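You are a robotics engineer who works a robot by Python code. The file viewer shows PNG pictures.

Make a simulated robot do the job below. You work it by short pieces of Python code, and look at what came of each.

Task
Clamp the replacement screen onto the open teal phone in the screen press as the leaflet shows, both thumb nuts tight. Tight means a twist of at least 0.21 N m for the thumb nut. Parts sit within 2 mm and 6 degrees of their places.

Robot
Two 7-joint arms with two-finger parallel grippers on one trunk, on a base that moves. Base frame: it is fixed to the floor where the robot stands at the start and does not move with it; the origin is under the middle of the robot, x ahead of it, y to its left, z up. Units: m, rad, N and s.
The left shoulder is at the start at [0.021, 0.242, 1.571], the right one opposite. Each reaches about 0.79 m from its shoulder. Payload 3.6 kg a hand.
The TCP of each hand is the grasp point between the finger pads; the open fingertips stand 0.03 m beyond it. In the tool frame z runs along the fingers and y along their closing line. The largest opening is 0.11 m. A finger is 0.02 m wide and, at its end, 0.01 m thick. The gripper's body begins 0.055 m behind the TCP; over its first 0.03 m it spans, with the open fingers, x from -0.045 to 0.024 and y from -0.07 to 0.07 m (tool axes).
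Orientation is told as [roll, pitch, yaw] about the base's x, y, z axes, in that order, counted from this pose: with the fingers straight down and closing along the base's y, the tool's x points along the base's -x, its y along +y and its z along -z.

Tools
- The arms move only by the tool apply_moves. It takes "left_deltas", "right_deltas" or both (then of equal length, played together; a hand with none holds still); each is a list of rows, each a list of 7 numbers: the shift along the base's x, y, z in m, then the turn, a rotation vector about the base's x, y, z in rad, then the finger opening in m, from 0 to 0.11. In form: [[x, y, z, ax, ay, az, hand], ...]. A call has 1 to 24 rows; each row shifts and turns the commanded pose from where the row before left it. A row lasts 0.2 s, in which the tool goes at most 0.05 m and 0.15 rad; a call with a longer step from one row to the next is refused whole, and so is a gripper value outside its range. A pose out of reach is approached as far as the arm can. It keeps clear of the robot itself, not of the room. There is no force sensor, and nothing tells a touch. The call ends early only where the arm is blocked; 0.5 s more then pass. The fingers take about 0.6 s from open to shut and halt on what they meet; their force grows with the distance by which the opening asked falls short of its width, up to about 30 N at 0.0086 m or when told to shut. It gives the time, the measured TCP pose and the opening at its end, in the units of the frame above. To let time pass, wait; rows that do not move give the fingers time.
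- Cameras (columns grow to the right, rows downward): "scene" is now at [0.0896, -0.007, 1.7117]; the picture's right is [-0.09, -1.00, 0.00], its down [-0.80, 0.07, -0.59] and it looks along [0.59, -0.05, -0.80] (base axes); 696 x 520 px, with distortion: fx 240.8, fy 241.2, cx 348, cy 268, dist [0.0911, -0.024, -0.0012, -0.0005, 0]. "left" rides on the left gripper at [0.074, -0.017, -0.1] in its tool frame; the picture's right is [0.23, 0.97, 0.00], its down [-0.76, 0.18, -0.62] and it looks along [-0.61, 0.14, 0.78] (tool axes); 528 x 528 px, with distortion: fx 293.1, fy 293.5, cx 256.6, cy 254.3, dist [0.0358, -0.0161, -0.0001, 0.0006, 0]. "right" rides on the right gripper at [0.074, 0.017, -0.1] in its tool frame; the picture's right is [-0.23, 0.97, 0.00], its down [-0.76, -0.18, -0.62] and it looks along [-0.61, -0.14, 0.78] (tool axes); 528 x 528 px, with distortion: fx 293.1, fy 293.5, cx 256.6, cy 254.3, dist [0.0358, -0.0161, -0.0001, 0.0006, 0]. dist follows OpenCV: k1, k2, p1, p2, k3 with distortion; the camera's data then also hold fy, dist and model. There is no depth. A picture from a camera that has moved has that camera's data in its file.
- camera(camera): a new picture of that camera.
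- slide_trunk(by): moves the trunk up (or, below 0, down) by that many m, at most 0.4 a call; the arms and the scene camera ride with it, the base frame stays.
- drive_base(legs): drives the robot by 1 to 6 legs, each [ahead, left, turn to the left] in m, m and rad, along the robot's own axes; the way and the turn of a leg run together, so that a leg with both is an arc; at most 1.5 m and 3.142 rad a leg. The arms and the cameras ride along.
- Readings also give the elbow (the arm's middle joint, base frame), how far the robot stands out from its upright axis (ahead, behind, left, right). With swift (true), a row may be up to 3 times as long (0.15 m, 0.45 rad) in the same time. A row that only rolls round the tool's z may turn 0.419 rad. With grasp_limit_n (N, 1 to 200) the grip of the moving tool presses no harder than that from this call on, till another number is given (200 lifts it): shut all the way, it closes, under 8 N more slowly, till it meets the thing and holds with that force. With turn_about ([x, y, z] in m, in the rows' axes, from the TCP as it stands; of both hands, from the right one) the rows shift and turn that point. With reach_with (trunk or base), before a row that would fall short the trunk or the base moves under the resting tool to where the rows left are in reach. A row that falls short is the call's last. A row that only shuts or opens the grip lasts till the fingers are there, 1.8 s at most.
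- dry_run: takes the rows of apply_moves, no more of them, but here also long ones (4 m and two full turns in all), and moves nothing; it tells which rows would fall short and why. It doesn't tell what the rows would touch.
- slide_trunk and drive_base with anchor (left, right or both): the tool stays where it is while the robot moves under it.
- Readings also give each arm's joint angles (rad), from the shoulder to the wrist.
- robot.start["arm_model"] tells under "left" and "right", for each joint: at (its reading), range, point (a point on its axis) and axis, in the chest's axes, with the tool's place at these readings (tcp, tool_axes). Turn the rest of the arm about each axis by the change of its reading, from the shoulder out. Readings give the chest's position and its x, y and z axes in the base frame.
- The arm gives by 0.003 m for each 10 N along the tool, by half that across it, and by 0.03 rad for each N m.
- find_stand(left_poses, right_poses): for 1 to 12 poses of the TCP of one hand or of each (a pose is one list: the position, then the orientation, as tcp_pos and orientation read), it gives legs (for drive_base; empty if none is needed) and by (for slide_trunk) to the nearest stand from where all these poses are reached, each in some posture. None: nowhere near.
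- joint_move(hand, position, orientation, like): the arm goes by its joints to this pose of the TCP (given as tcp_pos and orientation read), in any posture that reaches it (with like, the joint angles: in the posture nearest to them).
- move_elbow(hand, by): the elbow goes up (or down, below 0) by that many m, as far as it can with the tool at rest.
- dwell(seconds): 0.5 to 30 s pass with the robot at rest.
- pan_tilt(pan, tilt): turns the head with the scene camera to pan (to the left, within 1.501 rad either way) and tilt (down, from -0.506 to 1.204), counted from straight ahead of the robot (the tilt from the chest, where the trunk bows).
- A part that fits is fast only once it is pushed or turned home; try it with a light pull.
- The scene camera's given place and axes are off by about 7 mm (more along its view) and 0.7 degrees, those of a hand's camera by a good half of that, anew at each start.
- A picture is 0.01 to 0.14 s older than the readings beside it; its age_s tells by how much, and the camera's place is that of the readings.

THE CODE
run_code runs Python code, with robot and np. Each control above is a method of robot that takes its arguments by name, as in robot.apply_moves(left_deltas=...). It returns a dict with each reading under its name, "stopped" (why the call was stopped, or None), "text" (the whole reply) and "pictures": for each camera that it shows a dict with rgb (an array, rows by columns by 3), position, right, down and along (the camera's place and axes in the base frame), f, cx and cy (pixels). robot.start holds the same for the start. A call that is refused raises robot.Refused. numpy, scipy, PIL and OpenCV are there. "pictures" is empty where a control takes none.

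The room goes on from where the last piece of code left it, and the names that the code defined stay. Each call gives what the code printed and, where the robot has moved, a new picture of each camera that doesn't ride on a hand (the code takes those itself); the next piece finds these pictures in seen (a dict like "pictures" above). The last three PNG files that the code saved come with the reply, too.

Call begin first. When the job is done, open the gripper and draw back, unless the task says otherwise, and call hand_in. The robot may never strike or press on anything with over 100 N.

Request:
begin()

```text
The code runs in /workdir/runs/start0.
clock: 0.0
left_tcp_pos: [0.4441, 0.1854, 1.1623]
left_orientation: [-0.001, 0.0, -0.001]
left_gripper_width: 0.1097
left_joint angles: [0.377, -0.175, 0.024, 1.497, 0.717, -2.382, 0.887]
left_elbow: [0.16, 0.1887, 1.2966]
right_tcp_pos: [0.4324, -0.1944, 1.1404]
right_orientation: [0.001, 0.0, 0.0]
right_gripper_width: 0.11
right_joint angles: [0.843, 0.59, -1.262, 1.497, 1.497, -1.682, 1.372]
right_elbow: [0.2323, -0.3934, 1.3968]
trunk travel left (down, up): [-0.684, 0.079]
robot x, y, heading: [0.0011, -0.0012, -0.005]
stands out: [0.504, 0.318, 0.304, 0.467]
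chest position: [0.0017, -0.0, 1.57]
chest axes: [[1.0, 0.0, -0.002], [0.0, 1.0, 0.0001], [0.002, -0.0001, 1.0]]
head pan, tilt: [-0.089, 0.934]
at 0 s; pictures: scene
```

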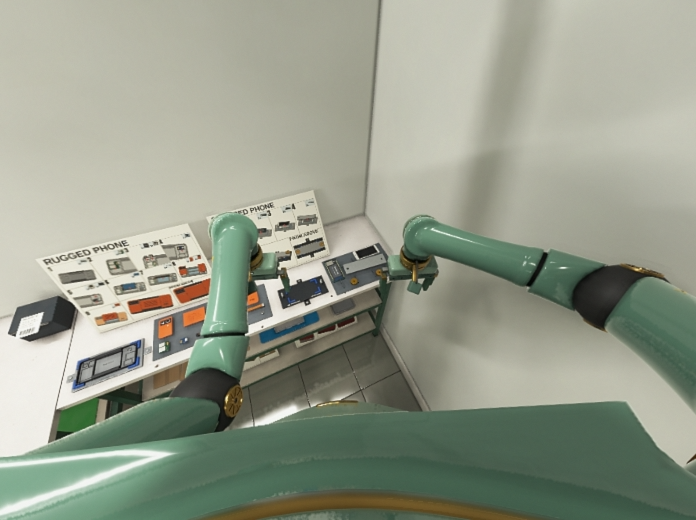

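```python
from PIL import Image
import cv2
print(robot.start.keys())
def save(p,name,s=1):
    im=Image.fromarray(p['rgb'])
    if s!=1: im=im.resize((int(im.width*s),int(im.height*s)),Image.LANCZOS)
    im.save(name)
r=robot.camera(camera='left'); print(r['text']); L=r['pictures']['left']; save(L,'l.png',2)
r=robot.camera(camera='right'); R=r['pictures']['right']; save(R,'r.png',2)
S=robot.start['pictures']['scene']
Image.fromarray(S['rgb']).crop((20,170,420,440)).resize((1600,1080),Image.LANCZOS).save('s.png')
print({k:v for k,v in L.items() if k!='rgb'})
print(robot.start['arm_model'])
```

```text
dict_keys(['stopped', 'text', 'clock', 'left_tcp_pos', 'left_orientation', 'left_gripper_width', 'left_joint angles', 'left_elbow', 'right_tcp_pos', 'right_orientation', 'right_gripper_width', 'right_joint angles', 'right_elbow', 'trunk travel left (down, up)', 'robot x, y, heading', 'stands out', 'chest position', 'chest axes', 'head pan, tilt', 'pictures', 'arm_model'])
taken
{'position': array([0.3718, 0.1668, 1.2622]), 'right': array([-2.271e-01,  9.738e-01, -3.000e-04]), 'down': array([0.7613, 0.1778, 0.6236]), 'along': array([ 0.6073,  0.1414, -0.7818]), 'f': 293.1, 'cx': 256.6, 'cy': 254.3, 'fy': 293.5, 'dist': array([ 0.0358, -0.0161, -0.0001,  0.0006,  0.    ]), 'model': 'radial', 'age_s': 0.112}
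{'left': {'at': [0.37629, -0.17523, 0.02374, 1.49697, 0.71768, -2.3822, 0.88645], 'range': [[-1.15192, 2.96706], [-0.40143, 2.56563], [-2.56563, 2.56563], [0.03491, 2.51327], [-2.86234, 2.86234], [-2.86234, 2.86234], [-3.00197, 3.00197]], 'point': [[0.0194, 0.1738, 0.0002], [0.0194, 0.2418, 0.0002], [0.0533, 0.2255, -0.0855], [0.1596, 0.1881, -0.2748], [0.2561, 0.1839, -0.275], [0.4432, 0.186, -0.2172], [0.4433, 0.186, -0.2722]], 'axis': [[0.0, -1.0, 0.0001], [0.9299, 0.0, 0.3678], [-0.3622, 0.1745, 0.9156], [-0.0421, -0.9844, 0.1709], [-0.9553, -0.0105, -0.2953], [-0.6718, -0.5474, 0.499], [-0.0018, 0.0001, 1.0]], 'slides': [False, False, False, False, False, False, False], 'tcp': [0.4436, 0.1859, -0.4072], 'tool_axes': [[-1.0, 0.0, -0.0018], [0.0, 1.0, -0.0001], [0.0018, -0.0001, -1.0]]}, 'right': {'at': [0.84282, 0.5901, -1.2624, 1.49802, 1.49679, -1.68232, 1.37253], 'range': [[-1.15192, 2.96706], [-0.40143, 2.56563], [-2.56563, 2.56563], [0.03491, 2.51327], [-2.86234, 2.86234], [-2.86234, 2.86234], [-3.00197, 3.00197]], 'point': [[0.0194, -0.1736, 0.0003], [0.0194, -0.2416, 0.0003], [0.0775, -0.2937, -0.0515], [0.2304, -0.3921, -0.1758], [0.3063, -0.341, -0.2069], [0.4319, -0.1942, -0.2394], [0.432, -0.1943, -0.2944]], 'axis': [[0.0, -1.0, 0.0001], [-0.6651, -0.0001, -0.7467], [0.6204, -0.5565, -0.5526], [0.5076, -0.2522, 0.8239], [0.6413, 0.7491, -0.1659], [0.8501, -0.1704, -0.4982], [0.0022, -0.0006, -1.0]], 'slides': [False, False, False, False, False, False, False], 'tcp': [0.4323, -0.1944, -0.4294], 'tool_axes': [[-1.0, -0.0006, -0.0022], [-0.0006, 1.0, -0.0006], [0.0022, -0.0006, -1.0]]}}
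at 0 s; pictures: l.png, r.png, s.png
```

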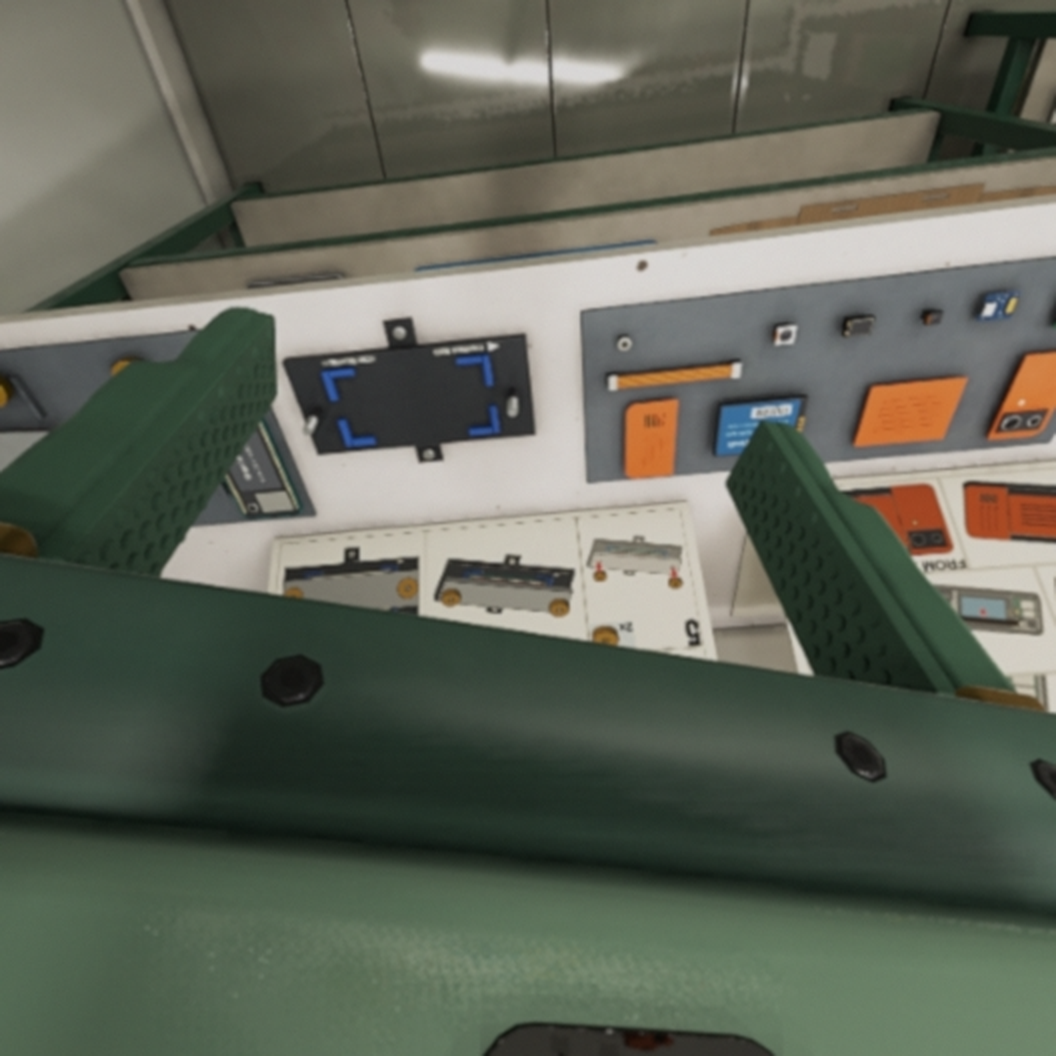

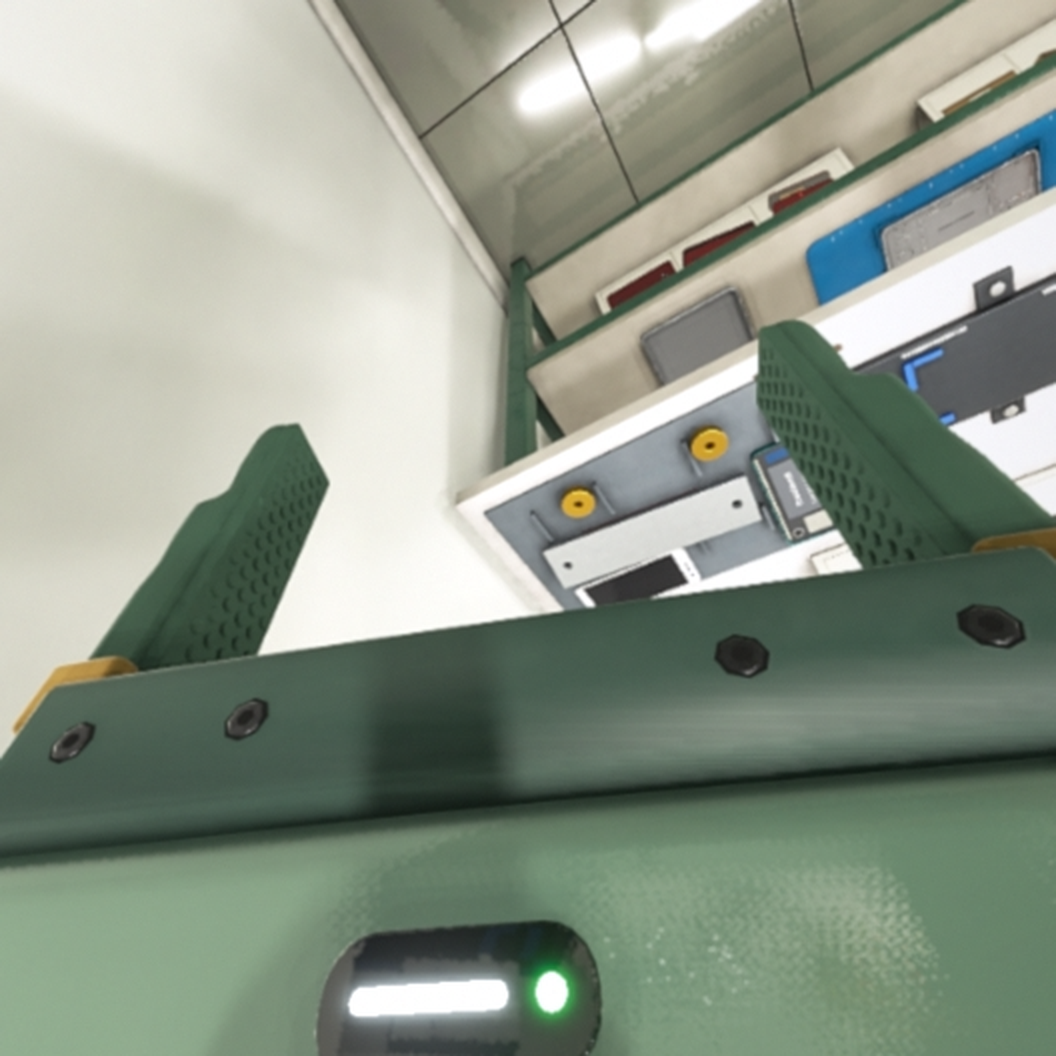

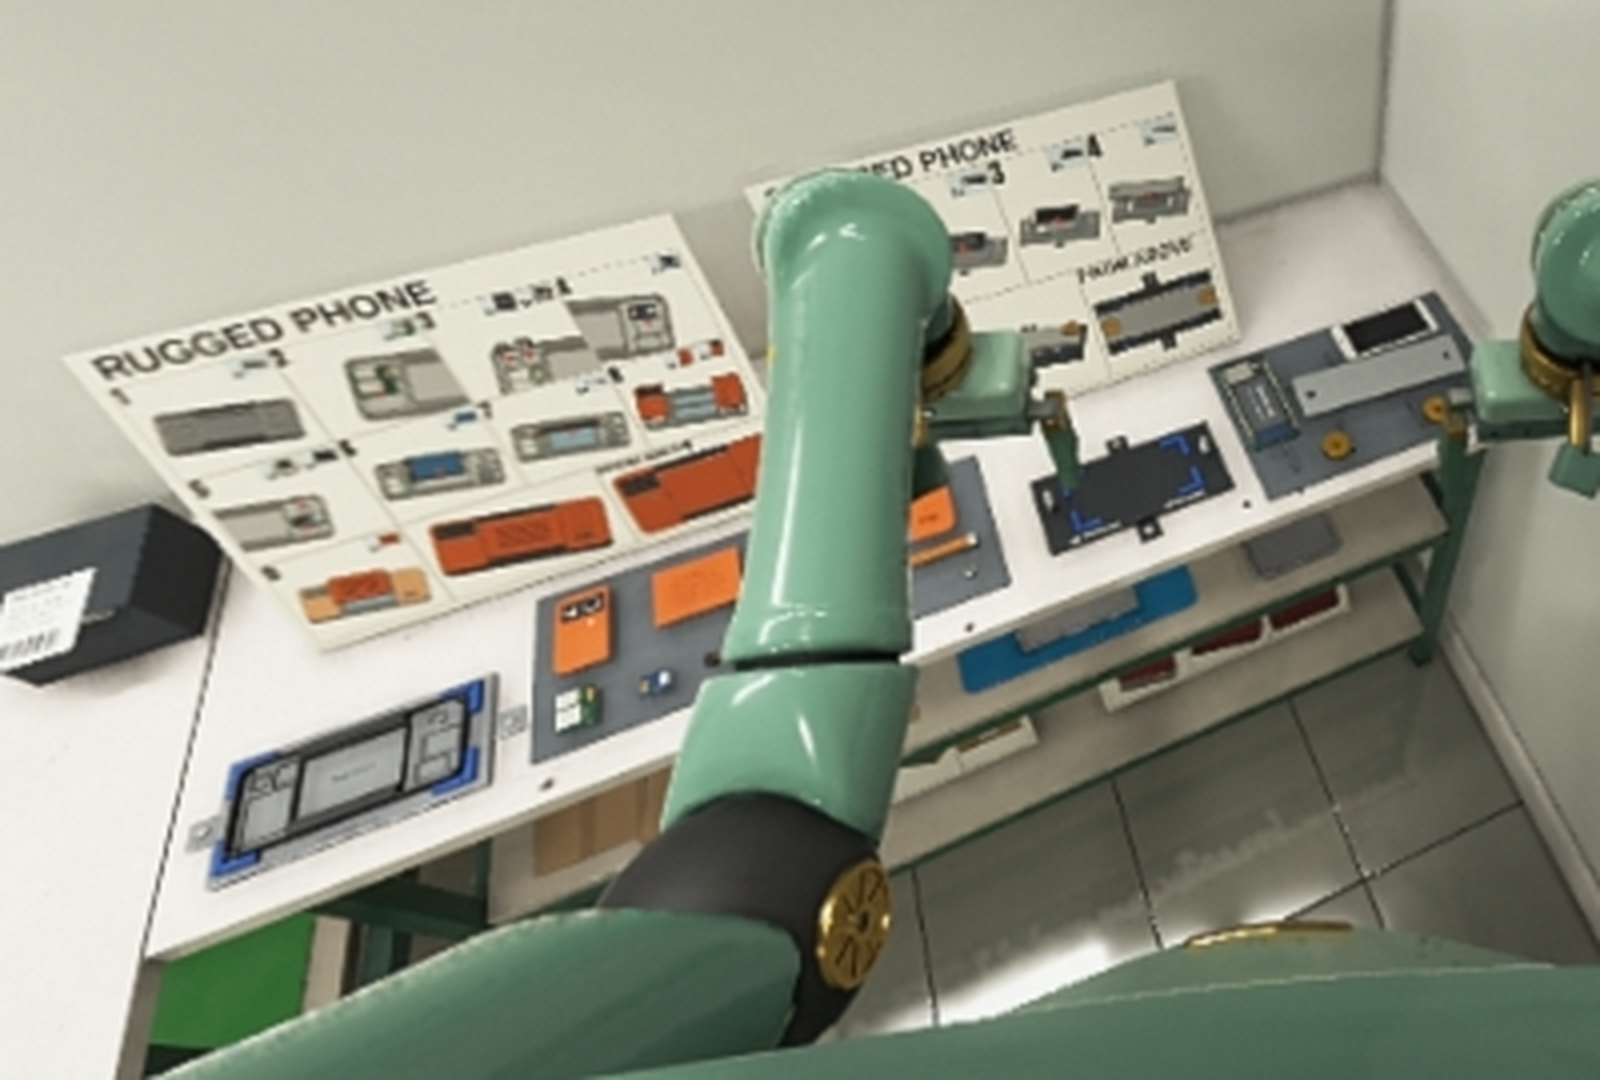

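```python
from scipy.spatial.transform import Rotation as Rot
np.set_printoptions(precision=4,suppress=True,linewidth=150)
def Kof(p): return np.array([[p['f'],0,p['cx']],[0,p.get('fy',p['f']),p['cy']],[0,0,1.]])
def Rof(p): return np.array([p['right'],p['down'],p['along']]).T
def ray(p,u,v):
    x=cv2.undistortPoints(np.array([[[u,v]]],float),Kof(p),np.array(p['dist'],float))[0,0]
    d=Rof(p)@np.array([x[0],x[1],1]); return np.array(p['position']),d/np.linalg.norm(d)
def onz(p,u,v,z):
    o,d=ray(p,u,v); return o+d*(z-o[2])/d[2]
def tri(obs):
    A=np.zeros((3,3));b=np.zeros(3);rs=[]
    for p,u,v in obs:
        o,d=ray(p,u,v);M=np.eye(3)-np.outer(d,d);A+=M;b+=M@o;rs.append((o,M))
    X=np.linalg.solve(A,b); return X,[round(float(np.linalg.norm(M@(X-o))),4) for o,M in rs]
def proj(p,X):
    X=np.atleast_2d(X); c=(X-np.array(p['position']))@Rof(p)
    return cv2.projectPoints(c.reshape(-1,1,3),np.zeros(3),np.zeros(3),Kof(p),np.array(p['dist'],float))[0].reshape(-1,2)
def s2(u,v): return (20+u/4,170+v/4)
print(tri([(L,400/2,331/2),(R,997/2,288/2),(S,*s2(1149,529))]))
print(tri([(L,429/2,454/2),(R,1011/2,410/2),(S,*s2(1118,443))]))
print(tri([(R,709/2,444/2),(S,*s2(1336,445))]))
print(tri([(R,577/2,503/2),(S,*s2(1436,409))]))
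for pt in [(150,960),(700,745),(1440,450),(1380,180),(1237,340),(325,650),(1270,497),(1210,366),(1435,293)]:
    print(pt,onz(S,*s2(*pt),0.9))
```

```text
(array([0.5732, 0.1192, 0.8211]), [0.0091, 0.0015, 0.01])
(array([0.6843, 0.1568, 0.817 ]), [0.0091, 0.0022, 0.0113])
(array([ 0.6522, -0.0824,  0.8377]), [0.0065, 0.0065])
(array([ 0.7009, -0.1991,  0.8215]), [0.0071, 0.0071])
(150, 960) [0.272  0.7808 0.9   ]
(700, 745) [0.3807 0.4585 0.9   ]
(1440, 450) [ 0.6041 -0.1813  0.9   ]
(1380, 180) [ 1.0058 -0.173   0.9   ]
(1237, 340) [0.7646 0.0154 0.9   ]
(325, 650) [0.4939 0.7775 0.9   ]
(1270, 497) [ 0.565  -0.0082  0.9   ]
(1210, 366) [0.7312 0.0456 0.9   ]
(1435, 293) [ 0.8134 -0.2107  0.9   ]
at 0 s; pictures: none, as the robot has not moved
```

```python
r=robot.drive_base(legs=[[0,0,0.335]]); print(r['text'])
r=robot.pan_tilt(pan=-0.1,tilt=0.85)
S=robot.camera(camera='scene')['pictures']['scene']
Image.fromarray(S['rgb']).crop((180,150,580,420)).resize((1600,1080),Image.LANCZOS).save('s.png')
```

```text
clock: 1.6
left_tcp_pos: [0.3578, 0.3225, 1.1616]
left_orientation: [-0.001, -0.001, 0.337]
left_gripper_width: 0.1097
left_joint angles: [0.375, -0.175, 0.024, 1.497, 0.717, -2.382, 0.887]
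left_elbow: [0.0889, 0.229, 1.2973]
right_tcp_pos: [0.4729, -0.0408, 1.1413]
right_orientation: [-0.001, 0.0, 0.337]
right_gripper_width: 0.11
right_joint angles: [0.843, 0.59, -1.262, 1.497, 1.497, -1.682, 1.372]
right_elbow: [0.348, -0.2927, 1.3946]
trunk travel left (down, up): [-0.684, 0.079]
robot x, y, heading: [-0.0022, -0.0027, 0.34]
stands out: [0.504, 0.312, 0.303, 0.467]
chest position: [0.0018, -0.0003, 1.57]
chest axes: [[0.9432, 0.3323, -0.0019], [-0.3323, 0.9432, 0.0005], [0.0019, 0.0001, 1.0]]
head pan, tilt: [-0.089, 0.934]
at 3 s; pictures: scene, s.png
```

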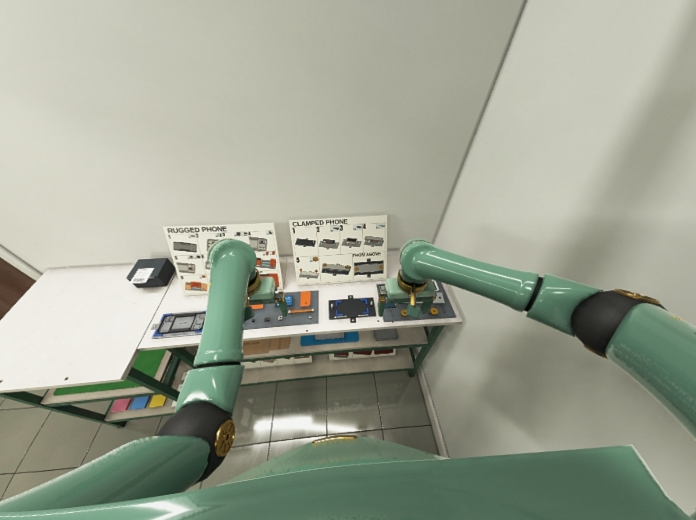

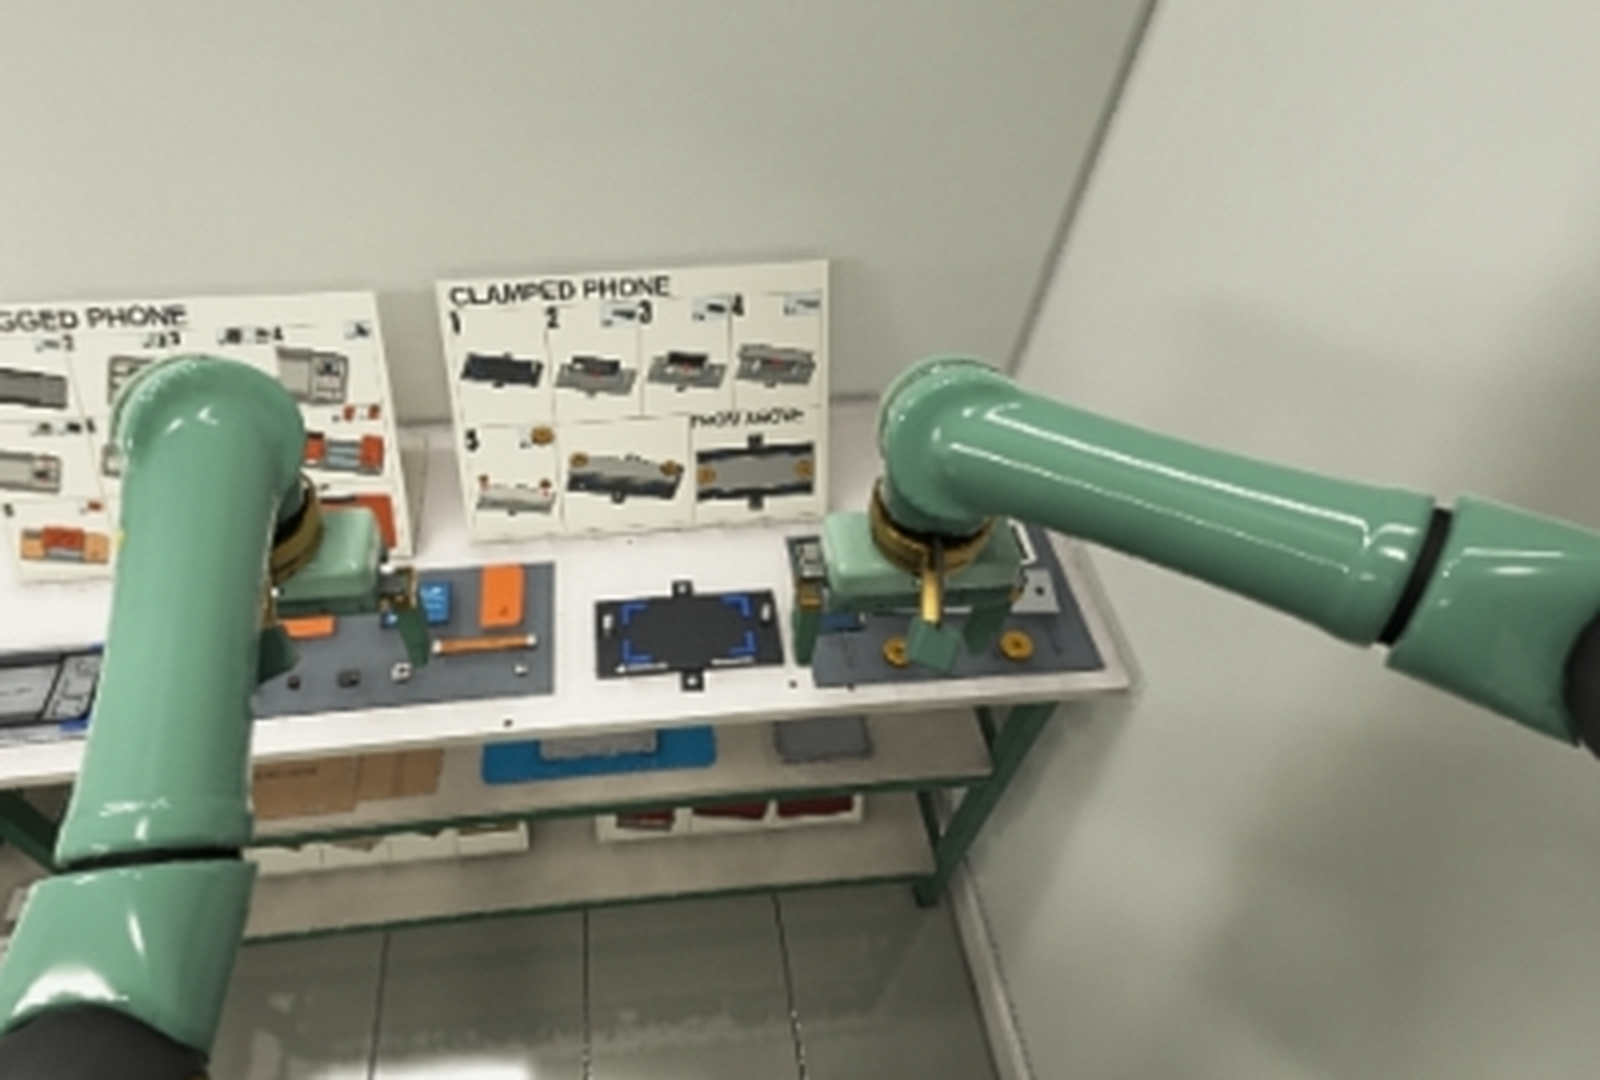

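```python
H=0.34
RB=Rot.from_euler('z',H).as_matrix()
def W(p): return RB@np.array(p,float)      # bench -> base
def B(p): return RB.T@np.array(p,float)    # base -> bench
def s2(u,v): return (180+u/4,150+v/4)
for n,pt in dict(frontL=(0,780),frontR=(1130,686),backR=(1000,392),leafL=(472,541),leafR=(828,520),pressC=(688,634),matFL=(815,687),matFR=(1104,668),matBL=(785,537),nut1=(897,650),nut2=(1016,645)).items():
    print(n,B(onz(S,*s2(*pt),0.82)))
R0=np.diag([-1.,1,-1])
def ori2R(o): return Rot.from_euler('xyz',o).as_matrix()@R0
def R2ori(R): return Rot.from_matrix(R@R0.T).as_euler('xyz')
def pose(p,yaw=0,pitch=0,roll=0): return list(W(p))+[roll,pitch,yaw+H]
ps=[pose([0.65,-0.07,0.85]),pose([0.65,-0.07,0.85],1.57),pose([0.61,-0.42,0.85]),pose([0.75,-0.38,0.85]),pose([0.72,-0.25,0.85],1.57),pose([0.65,-0.07,1.0])]
print(robot.find_stand(right_poses=ps)['text'])
print(robot.find_stand(left_poses=ps)['text'])
```

```text
frontL [0.5588 0.5779 0.82  ]
frontR [ 0.5421 -0.5232  0.82  ]
backR [ 0.9735 -0.5331  0.82  ]
leafL [0.795  0.1545 0.82  ]
leafR [ 0.7839 -0.2639  0.82  ]
pressC [ 0.645  -0.0814  0.82  ]
matFL [ 0.5696 -0.2049  0.82  ]
matFR [ 0.5643 -0.5057  0.82  ]
matBL [ 0.764  -0.2088  0.82  ]
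nut1 [ 0.6042 -0.2999  0.82  ]
nut2 [ 0.5987 -0.4259  0.82  ]
legs: [[0.225, 0.0, 0.0]]
by: -0.4
legs: [[0.15, -0.225, 0.0], [0.0, 0.0, -0.524]]
by: -0.5
at 3 s; pictures: scene
```

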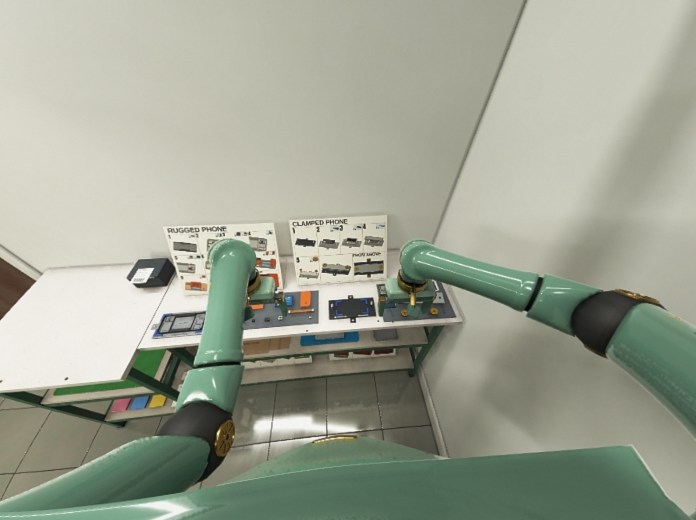

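```python
st={}
def upd(r):
    for k,v in r.items():
        if k not in('pictures','text'): st[k]=v
    return r
def show(r=None):
    if r is not None: upd(r)
    print('t',st['clock'],'stopped',st.get('stopped'))
    for h in('left','right'):
        o=np.array(st[h+'_orientation']); 
        print(h,B(st[h+'_tcp_pos']),'ori',o-[0,0,H],'w',st[h+'_gripper_width'],'elbow',B(st[h+'_elbow']),'q',st[h+'_joint angles'])
    print('out',st['stands out'],'chest',B(st['chest position']),st['trunk travel left (down, up)'],'base',st['robot x, y, heading'])
r=robot.slide_trunk(by=-0.12); show(r); print(r['chest axes'])
r=robot.slide_trunk(by=-0.12,anchor='both'); show(r); print(r['chest axes'])
```

```text
t 4.7 stopped None
left [0.4451 0.1847 1.0422] ori [-0.001 -0.001 -0.003] w 0.1097 elbow [0.159  0.197  1.1756] q [0.375, -0.143, -0.016, 1.515, 0.782, -2.407, 0.941]
right [ 0.4331 -0.1963  1.0211] ori [-0.001  0.    -0.003] w 0.11 elbow [ 0.2307 -0.3937  1.2724] q [0.836, 0.595, -1.243, 1.517, 1.491, -1.7, 1.384]
out [0.503, 0.312, 0.302, 0.469] chest [ 0.0046 -0.0006  1.4508] [-0.564, 0.199] base [-0.0022, -0.0027, 0.34]
[[0.9434, 0.3315, -0.0122], [-0.3315, 0.9435, 0.0], [0.0115, 0.0041, 0.9999]]
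t 5.6 stopped None
left [0.4455 0.1846 1.0421] ori [-0.001 -0.001 -0.003] w 0.1097 elbow [0.1631 0.1873 1.1639] q [0.382, -0.169, 0.009, 1.545, 0.787, -2.464, 0.953]
right [ 0.4328 -0.1952  1.0216] ori [-0.001  0.    -0.003] w 0.11 elbow [ 0.2323 -0.3949  1.2652] q [0.846, 0.606, -1.234, 1.548, 1.513, -1.731, 1.408]
out [0.504, 0.312, 0.303, 0.472] chest [ 0.0058 -0.0002  1.4414] [-0.554, 0.209] base [-0.0022, -0.0027, 0.34]
[[0.9434, 0.3315, -0.0144], [-0.3315, 0.9435, 0.0001], [0.0137, 0.0047, 0.9999]]
at 6 s; pictures: scene
```

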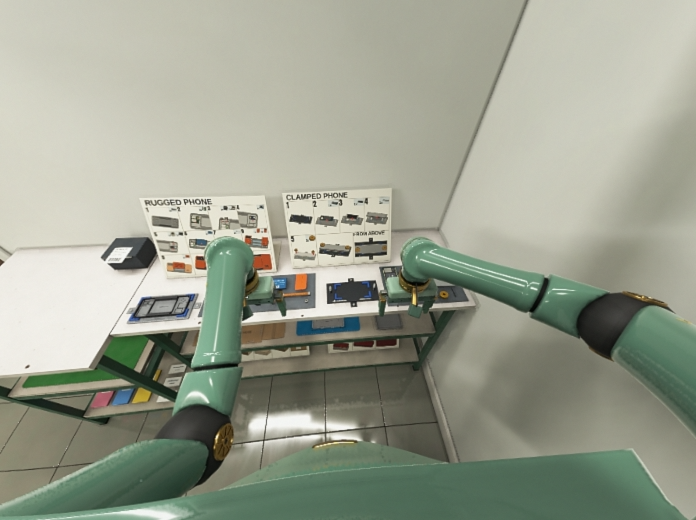

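```python
print(r['text'])
print(robot.dry_run(left_deltas=[[0,0,0.1,0,0,0,0.11]],right_deltas=[[0,0,0.1,0,0,0,0.11]])['text'])
print(robot.dry_run(right_deltas=[[0,0,0.1,0,0,0,0.11]])['text'])
```

```text
clock: 5.6
left_tcp_pos: [0.3584, 0.3226, 1.0421]
left_orientation: [-0.001, -0.001, 0.337]
left_gripper_width: 0.1097
left_joint angles: [0.382, -0.169, 0.009, 1.545, 0.787, -2.464, 0.953]
left_elbow: [0.0913, 0.231, 1.1639]
left hand out of reach, approached as far as the arm can: row 1
right_tcp_pos: [0.4731, -0.0397, 1.0216]
right_orientation: [-0.001, 0.0, 0.337]
right_gripper_width: 0.11
right_joint angles: [0.846, 0.606, -1.234, 1.548, 1.513, -1.731, 1.408]
right_elbow: [0.3507, -0.2948, 1.2652]
trunk travel left (down, up): [-0.554, 0.209]
robot x, y, heading: [-0.0022, -0.0027, 0.34]
stands out: [0.504, 0.312, 0.303, 0.472]
chest position: [0.0055, 0.0017, 1.4414]
chest axes: [[0.9434, 0.3315, -0.0144], [-0.3315, 0.9435, 0.0001], [0.0137, 0.0047, 0.9999]]
head pan, tilt: [-0.098, 0.852]
every row is in reach
every row is in reach
at 6 s; pictures: scene
```

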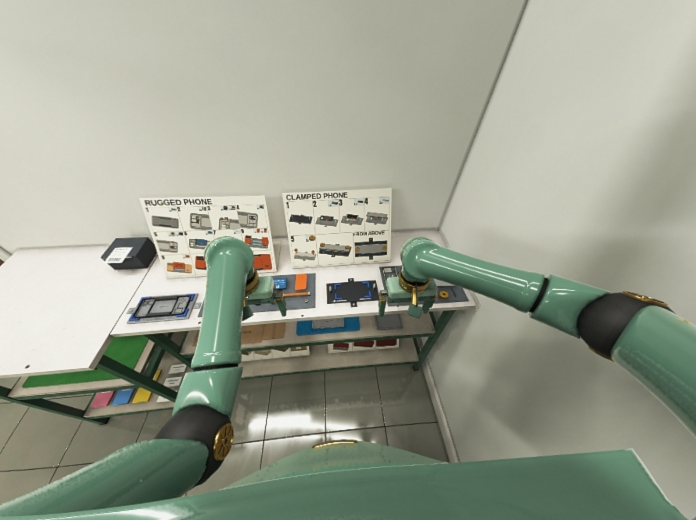

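```python
AM=robot.start['arm_model']
def fk_chest(h,q):
    m=AM[h]; R=np.eye(3); t=np.zeros(3); pts=[]
    for i in range(7):
        a=np.array(m['axis'][i]);a=a/np.linalg.norm(a);p=np.array(m['point'][i])
        pts.append(R@p+t)
        Ri=Rot.from_rotvec(a*(q[i]-m['at'][i])).as_matrix()
        t=R@(p-Ri@p)+t; R=R@Ri
    return R@np.array(m['tcp'])+t, R@np.array(m['tool_axes']).T, np.array(pts)
def fk(h,q):
    C=np.array(st['chest axes']).T; c=np.array(st['chest position'])
    p,R,pts=fk_chest(h,q); return B(C@p+c),RB.T@C@R,(RB.T@(C@pts.T+c[:,None])).T
def cur(h): return B(st[h+'_tcp_pos']), RB.T@ori2R(st[h+'_orientation'])
def Rt(yaw=0,pitch=0,roll=0):
    # bench-frame tool rotation; pitch<0 tips the fingers forward
    return Rot.from_euler('xyz',[roll,pitch,yaw]).as_matrix()@R0
cmd={h:cur(h) for h in('left','right')}; wid={'left':0.11,'right':0.11}
def rows_to(h,p,R=None,w=None,step=0.04,rstep=0.13,n=None,frm=None):
    p0,R0_=frm if frm is not None else cmd[h]
    p=p0 if p is None else np.array(p,float); R=R0_ if R is None else R
    rv=Rot.from_matrix(R@R0_.T).as_rotvec()
    if n is None: n=max(1,int(np.ceil(max(np.linalg.norm(p-p0)/step,np.linalg.norm(rv)/rstep)-1e-9)))
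    w=wid[h] if w is None else w
    return [list(map(float,list(W((p-p0)/n))+list(W(rv/n))+[w]))]*n,(p,R),w
def notes(r):
    return [l for l in r['text'].split('\n') if not any(l.startswith(k) for k in('clock','left_','right_','trunk travel','robot x','stands out','chest','head pan'))]
def play(h,rows,**kw):
    for i in range(0,len(rows),24):
        r=upd(robot.apply_moves(**{h+'_deltas':rows[i:i+24]},**kw))
        n=notes(r)
        if n or r['stopped']:
            print('NOTE',n,r['stopped']); return r,False
    return r,True
def go(h,p=None,R=None,w=None,step=0.04,rstep=0.13,n=None,quiet=False,**kw):
    rows,tgt,w=rows_to(h,p,R,w,step,rstep,n)
    r,ok=play(h,rows,**kw); wid[h]=w
    cmd[h]=tgt if ok else cur(h)
    pc,Rc=cur(h)
    if not quiet or not ok: print(h,'at',pc,'err',(pc-tgt[0])*1000,'rot err',Rot.from_matrix(Rc@tgt[1].T).as_rotvec(),'w',st[h+'_gripper_width'],'elbow',B(st[h+'_elbow']),'ok',ok)
    return ok
def dry(h,*way):
    rows=[];f=cmd[h]
    for p,R in way:
        rr,f,_=rows_to(h,p,R,step=0.3,rstep=1.0,frm=f); rows+=rr
    return robot.dry_run(**{h+'_deltas':rows})['text']
def sync():
    for h in cmd: cmd[h]=cur(h)
def cam(h):
    r=robot.camera(camera=h); p=r['pictures'][h]
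    if h!='scene': p['tcp']=cur(h)
    return p
print(fk('right',st['right_joint angles'])[:2],cur('right'))
go('left',[0.45,0.25,1.15]); go('right',[0.45,-0.2,1.15]); show()
```

```text
(array([ 0.4322, -0.1953,  1.0216]), array([[-1.0001,  0.0014,  0.0002],
       [ 0.0014,  1.    ,  0.0003],
       [-0.0003,  0.0003, -1.    ]])) (array([ 0.4328, -0.1952,  1.0216]), array([[-1.   ,  0.003, -0.   ],
       [ 0.003,  1.   , -0.001],
       [ 0.   , -0.001, -1.   ]]))
NOTE ["left joints allow a turn about the tool's z of: [4.712, -1.396]"] None
left at [0.449  0.2504 1.1511] err [-0.9926  0.3958  1.1   ] rot err [-0.001  0.    -0.   ] w 0.1097 elbow [0.2269 0.4292 1.2915] ok False
NOTE ["right joints allow a turn about the tool's z of: [1.396, -4.887]"] None
right at [ 0.4507 -0.1995  1.149 ] err [ 0.6638  0.4883 -1.    ] rot err [-0.    -0.001 -0.   ] w 0.11 elbow [ 0.2589 -0.4179  1.3305] ok False
t 9.3 stopped None
left [0.4495 0.249  1.1501] ori [-0.001  0.001 -0.003] w 0.1097 elbow [0.2269 0.4289 1.2916] q [0.871, 0.717, -0.885, 1.726, 1.881, -2.248, 1.576]
right [ 0.4507 -0.1995  1.149 ] ori [-0.001 -0.001 -0.003] w 0.11 elbow [ 0.2589 -0.4179  1.3305] q [1.105, 0.684, -1.232, 1.709, 1.874, -2.009, 1.614]
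out [0.504, 0.312, 0.508, 0.491] chest [0.0058 0.0001 1.4418] [-0.554, 0.209] base [-0.0022, -0.0027, 0.34]
at 9 s; pictures: scene
```

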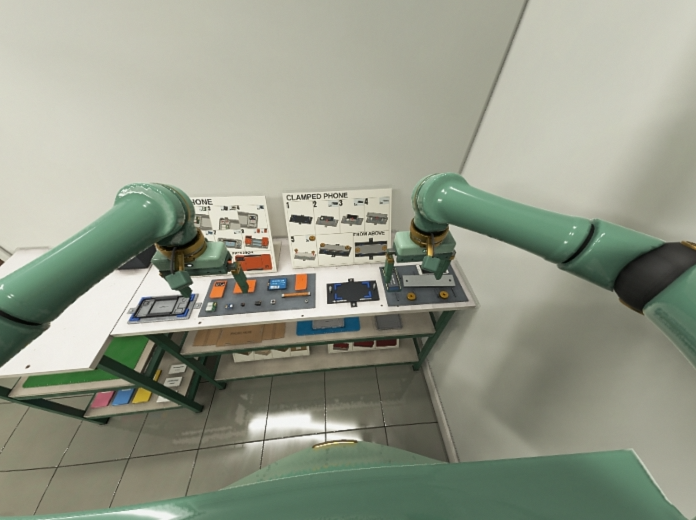

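```python
def notes(r):
    return [l for l in r['text'].split('\n') if l.strip() and 'joints allow a turn' not in l and not any(l.startswith(k) for k in('clock','left_','right_','trunk travel','robot x','stands out','chest','head pan'))]
r=robot.drive_base(legs=[[0,0.15,0]]); show(r); print(notes(r)); sync()
r=robot.slide_trunk(by=-0.15); show(r); print(notes(r), r['chest axes']); sync()
```

```text
t 10.9 stopped None
left [0.4491 0.399  1.1505] ori [ 0.001  0.001 -0.003] w 0.1097 elbow [0.223  0.5793 1.2918] q [0.869, 0.717, -0.885, 1.724, 1.88, -2.248, 1.574]
right [ 0.4505 -0.0517  1.1473] ori [0.    0.    0.001] w 0.11 elbow [ 0.2569 -0.266   1.3307] q [1.105, 0.682, -1.234, 1.707, 1.874, -2.009, 1.614]
out [0.504, 0.312, 0.507, 0.493] chest [0.0053 0.1484 1.4411] [-0.554, 0.209] base [-0.0503, 0.141, 0.338]
[]
t 13.3 stopped None
left [0.4479 0.4006 1.0015] ori [0.001 0.    0.002] w 0.1097 elbow [0.2501 0.6137 1.2035] q [1.197, 0.869, -1.306, 1.819, 1.888, -1.899, 1.522]
right [ 0.449  -0.0495  0.9998] ori [-0.002  0.     0.001] w 0.11 elbow [ 0.281  -0.2863  1.2185] q [1.337, 0.752, -1.496, 1.801, 1.888, -1.803, 1.614]
out [0.504, 0.312, 0.534, 0.5] chest [0.0256 0.1493 1.2914] [-0.404, 0.359] base [-0.0502, 0.1407, 0.338]
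[] [[0.9406, 0.3322, -0.0698], [-0.333, 0.9429, 0.0], [0.0658, 0.0233, 0.9976]]
at 13 s; pictures: scene
```

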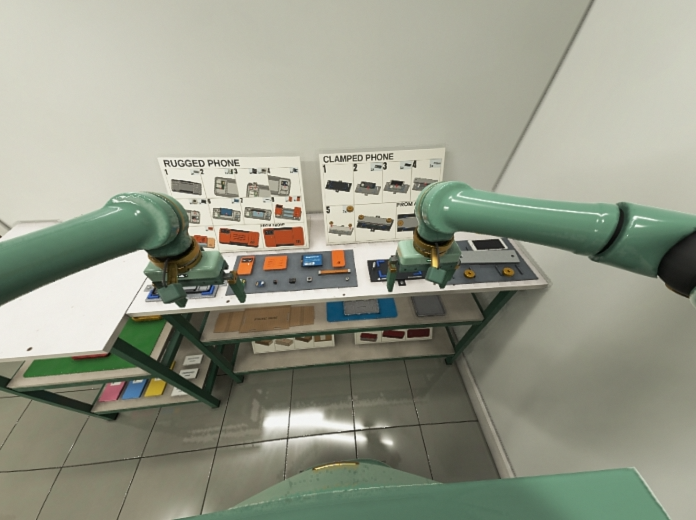

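```python
r=robot.drive_base(legs=[[0.18,0,0]]); show(r); print(notes(r)); sync()
print(dry('right',([0.68,-0.07,1.06],Rt(0,-0.6))))
go('right',[0.68,-0.07,1.06],Rt(0,-0.6))
p=cam('right'); Image.fromarray(p['rgb'][::-1,::-1]).resize((1320,1320),Image.LANCZOS).save('r.png')
```

```text
t 16.2 stopped None
left [0.6279 0.4007 1.0001] ori [ 0.    -0.001 -0.003] w 0.1097 elbow [0.4288 0.6107 1.2014] q [1.196, 0.867, -1.304, 1.817, 1.888, -1.899, 1.522]
right [ 0.6301 -0.0498  0.9988] ori [0.    0.    0.001] w 0.11 elbow [ 0.4618 -0.2846  1.2176] q [1.337, 0.75, -1.494, 1.798, 1.888, -1.803, 1.611]
out [0.504, 0.316, 0.533, 0.499] chest [0.2054 0.1487 1.2924] [-0.405, 0.358] base [0.1205, 0.1981, 0.341]
[]
every row is in reach
right at [ 0.6792 -0.0698  1.0595] err [-0.7966  0.1986 -0.5   ] rot err [ 0.    -0.001  0.002] w 0.11 elbow [ 0.4293 -0.3169  1.2214] ok True
at 18 s; pictures: scene, r.png
```

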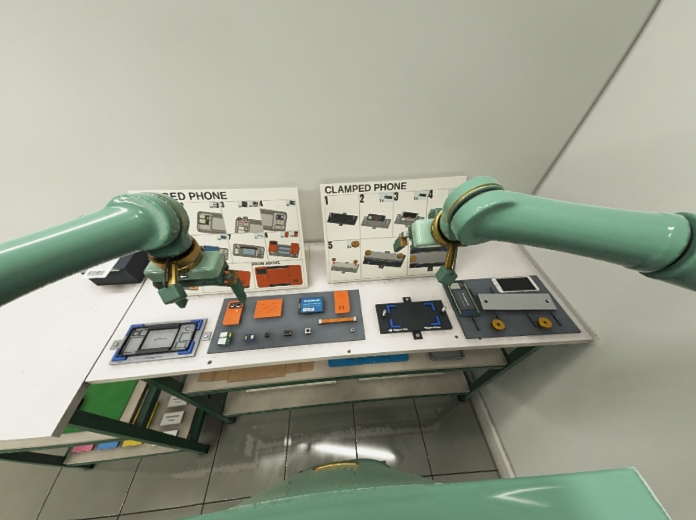

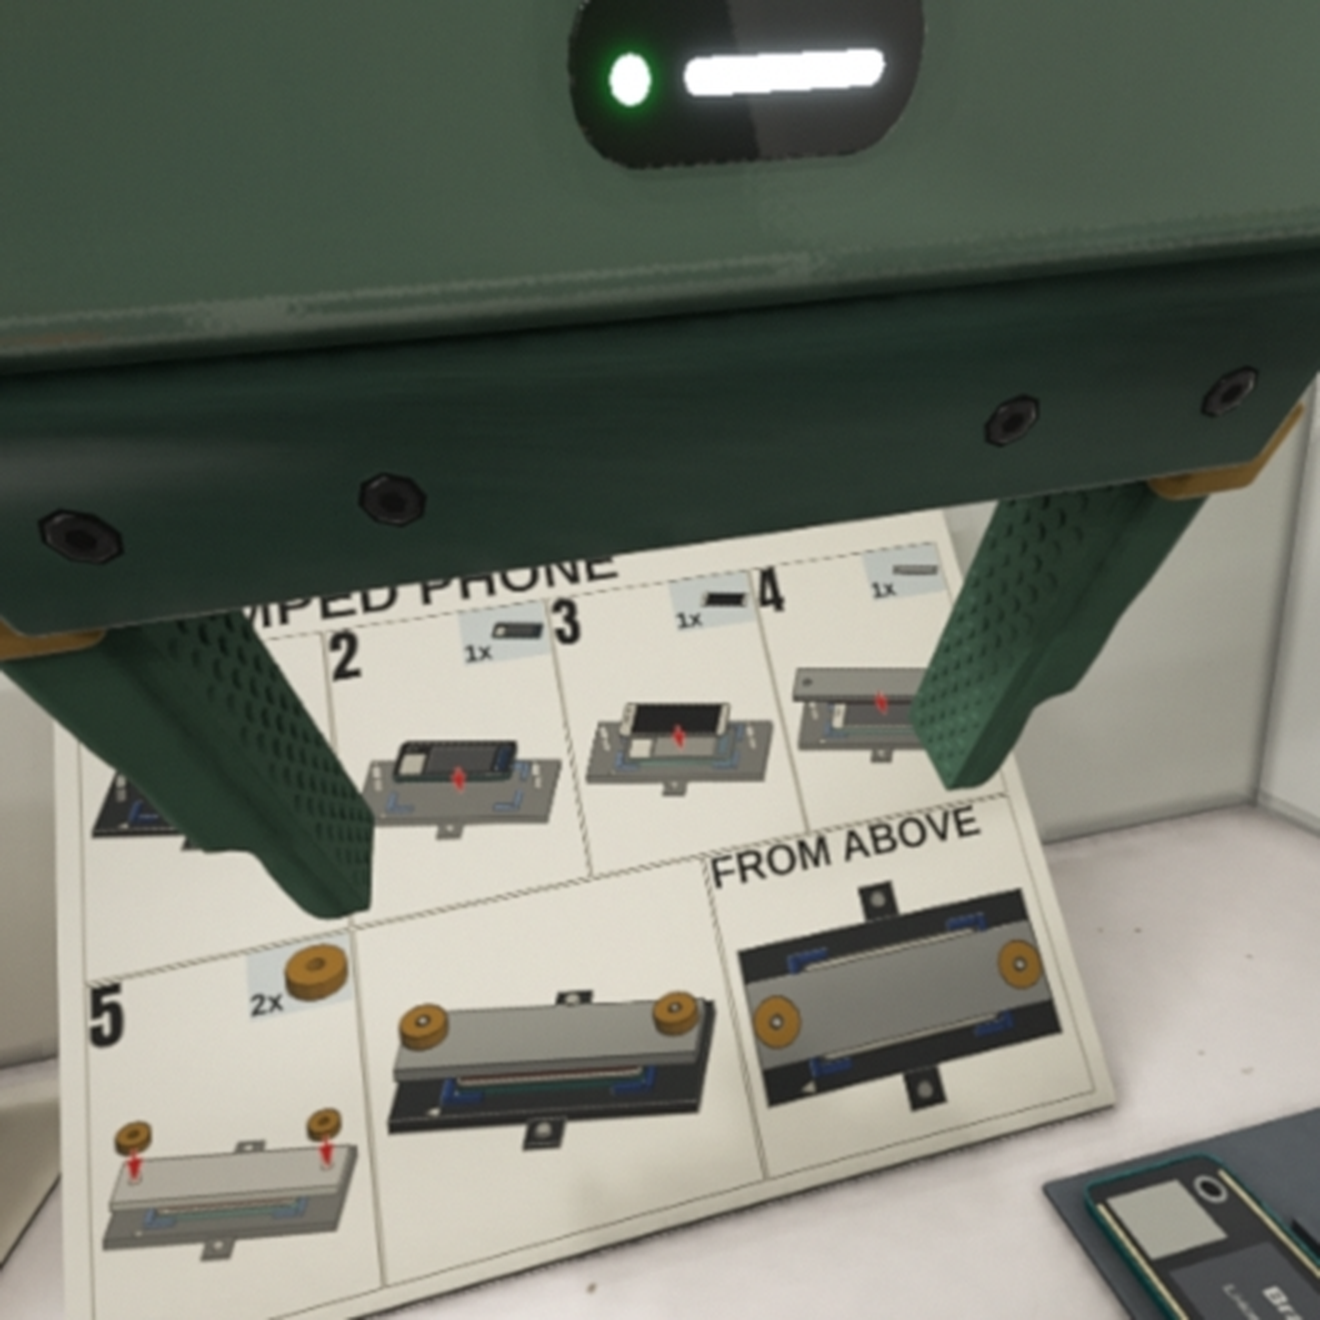

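```python
P1=p
def saveflip(p,name,s=2.5,box=None):
    im=Image.fromarray(p['rgb'][::-1,::-1].copy())
    if box: im=im.crop(box)
    im.resize((int(im.width*s),int(im.height*s)),Image.LANCZOS).save(name)
def fl(u,v,s=2.5,o=(0,0)): return (527-((u+.5)/s-.5+o[0]),527-((v+.5)/s-.5+o[1]))
S=seen['scene']
print(tri([(P1,*fl(459,780)),(S,376.5,220)]))
go('right',[0.73,-0.04,1.06],Rt(0,-0.65))
P2=cam('right'); saveflip(P2,'r.png')
```

```text
(array([0.8358, 0.2965, 0.9757]), [0.0071, 0.0071])
right at [ 0.731  -0.0405  1.0591] err [ 1.0386 -0.511  -0.9   ] rot err [ 0.0032  0.002  -0.0016] w 0.11 elbow [ 0.4577 -0.2856  1.2114] ok True
at 18 s; pictures: scene, r.png
```

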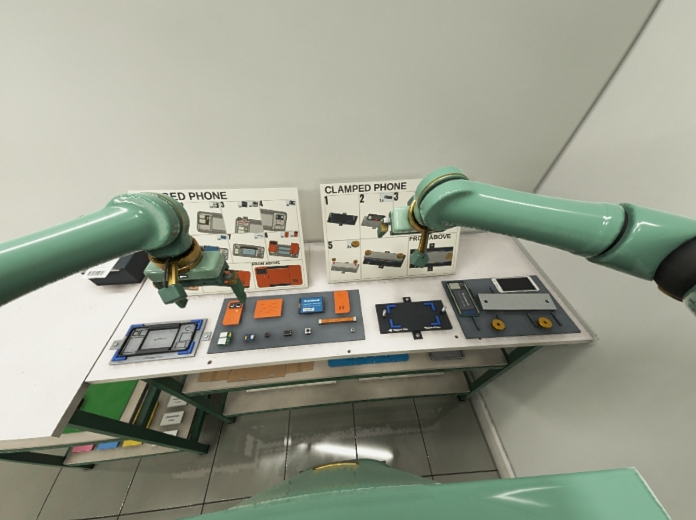

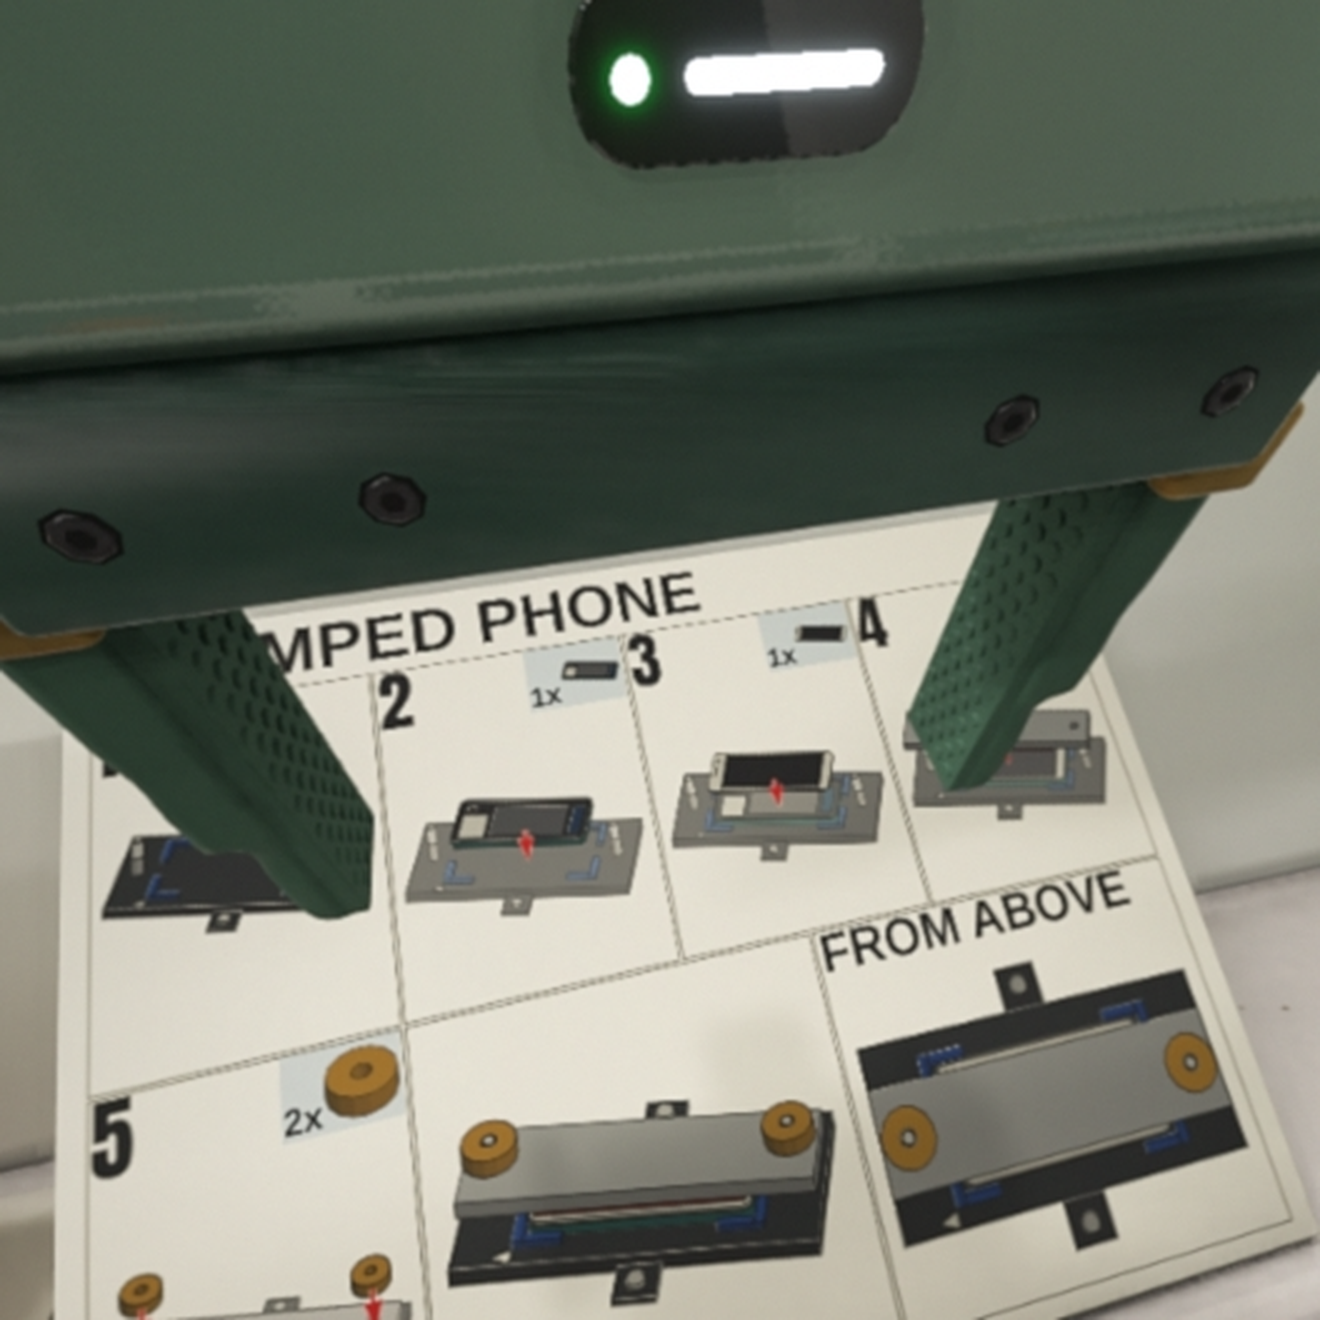

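```python
def benchify(p):
    q=dict(p)
    for k in('position','right','down','along'): q[k]=B(p[k])
    return q
def cam(h):
    r=robot.camera(camera=h); p=benchify(r['pictures'][h])
    if h!='scene': p['tcp']=cur(h)
    return p
P1=benchify(P1);P2=benchify(P2)
print(tri([(P1,*fl(459,780)),(P2,*fl(526,845)),(benchify(S),376.5,220)]))
print(dry('right',([0.83,-0.04,1.04],Rt(0,-0.75))))
go('right',[0.82,-0.04,1.04],Rt(0,-0.75))
P3=cam('right'); saveflip(P3,'r.png',4,(100,230,440,450))
```

```text
(array([0.8869, 0.0022, 0.9725]), [0.0041, 0.0061, 0.0101])
every row is in reach
right at [ 0.8195 -0.04    1.0385] err [-0.5195  0.0255 -1.5   ] rot err [-0.     0.001  0.   ] w 0.11 elbow [ 0.4836 -0.2446  1.1996] ok True
at 20 s; pictures: scene, r.png
```

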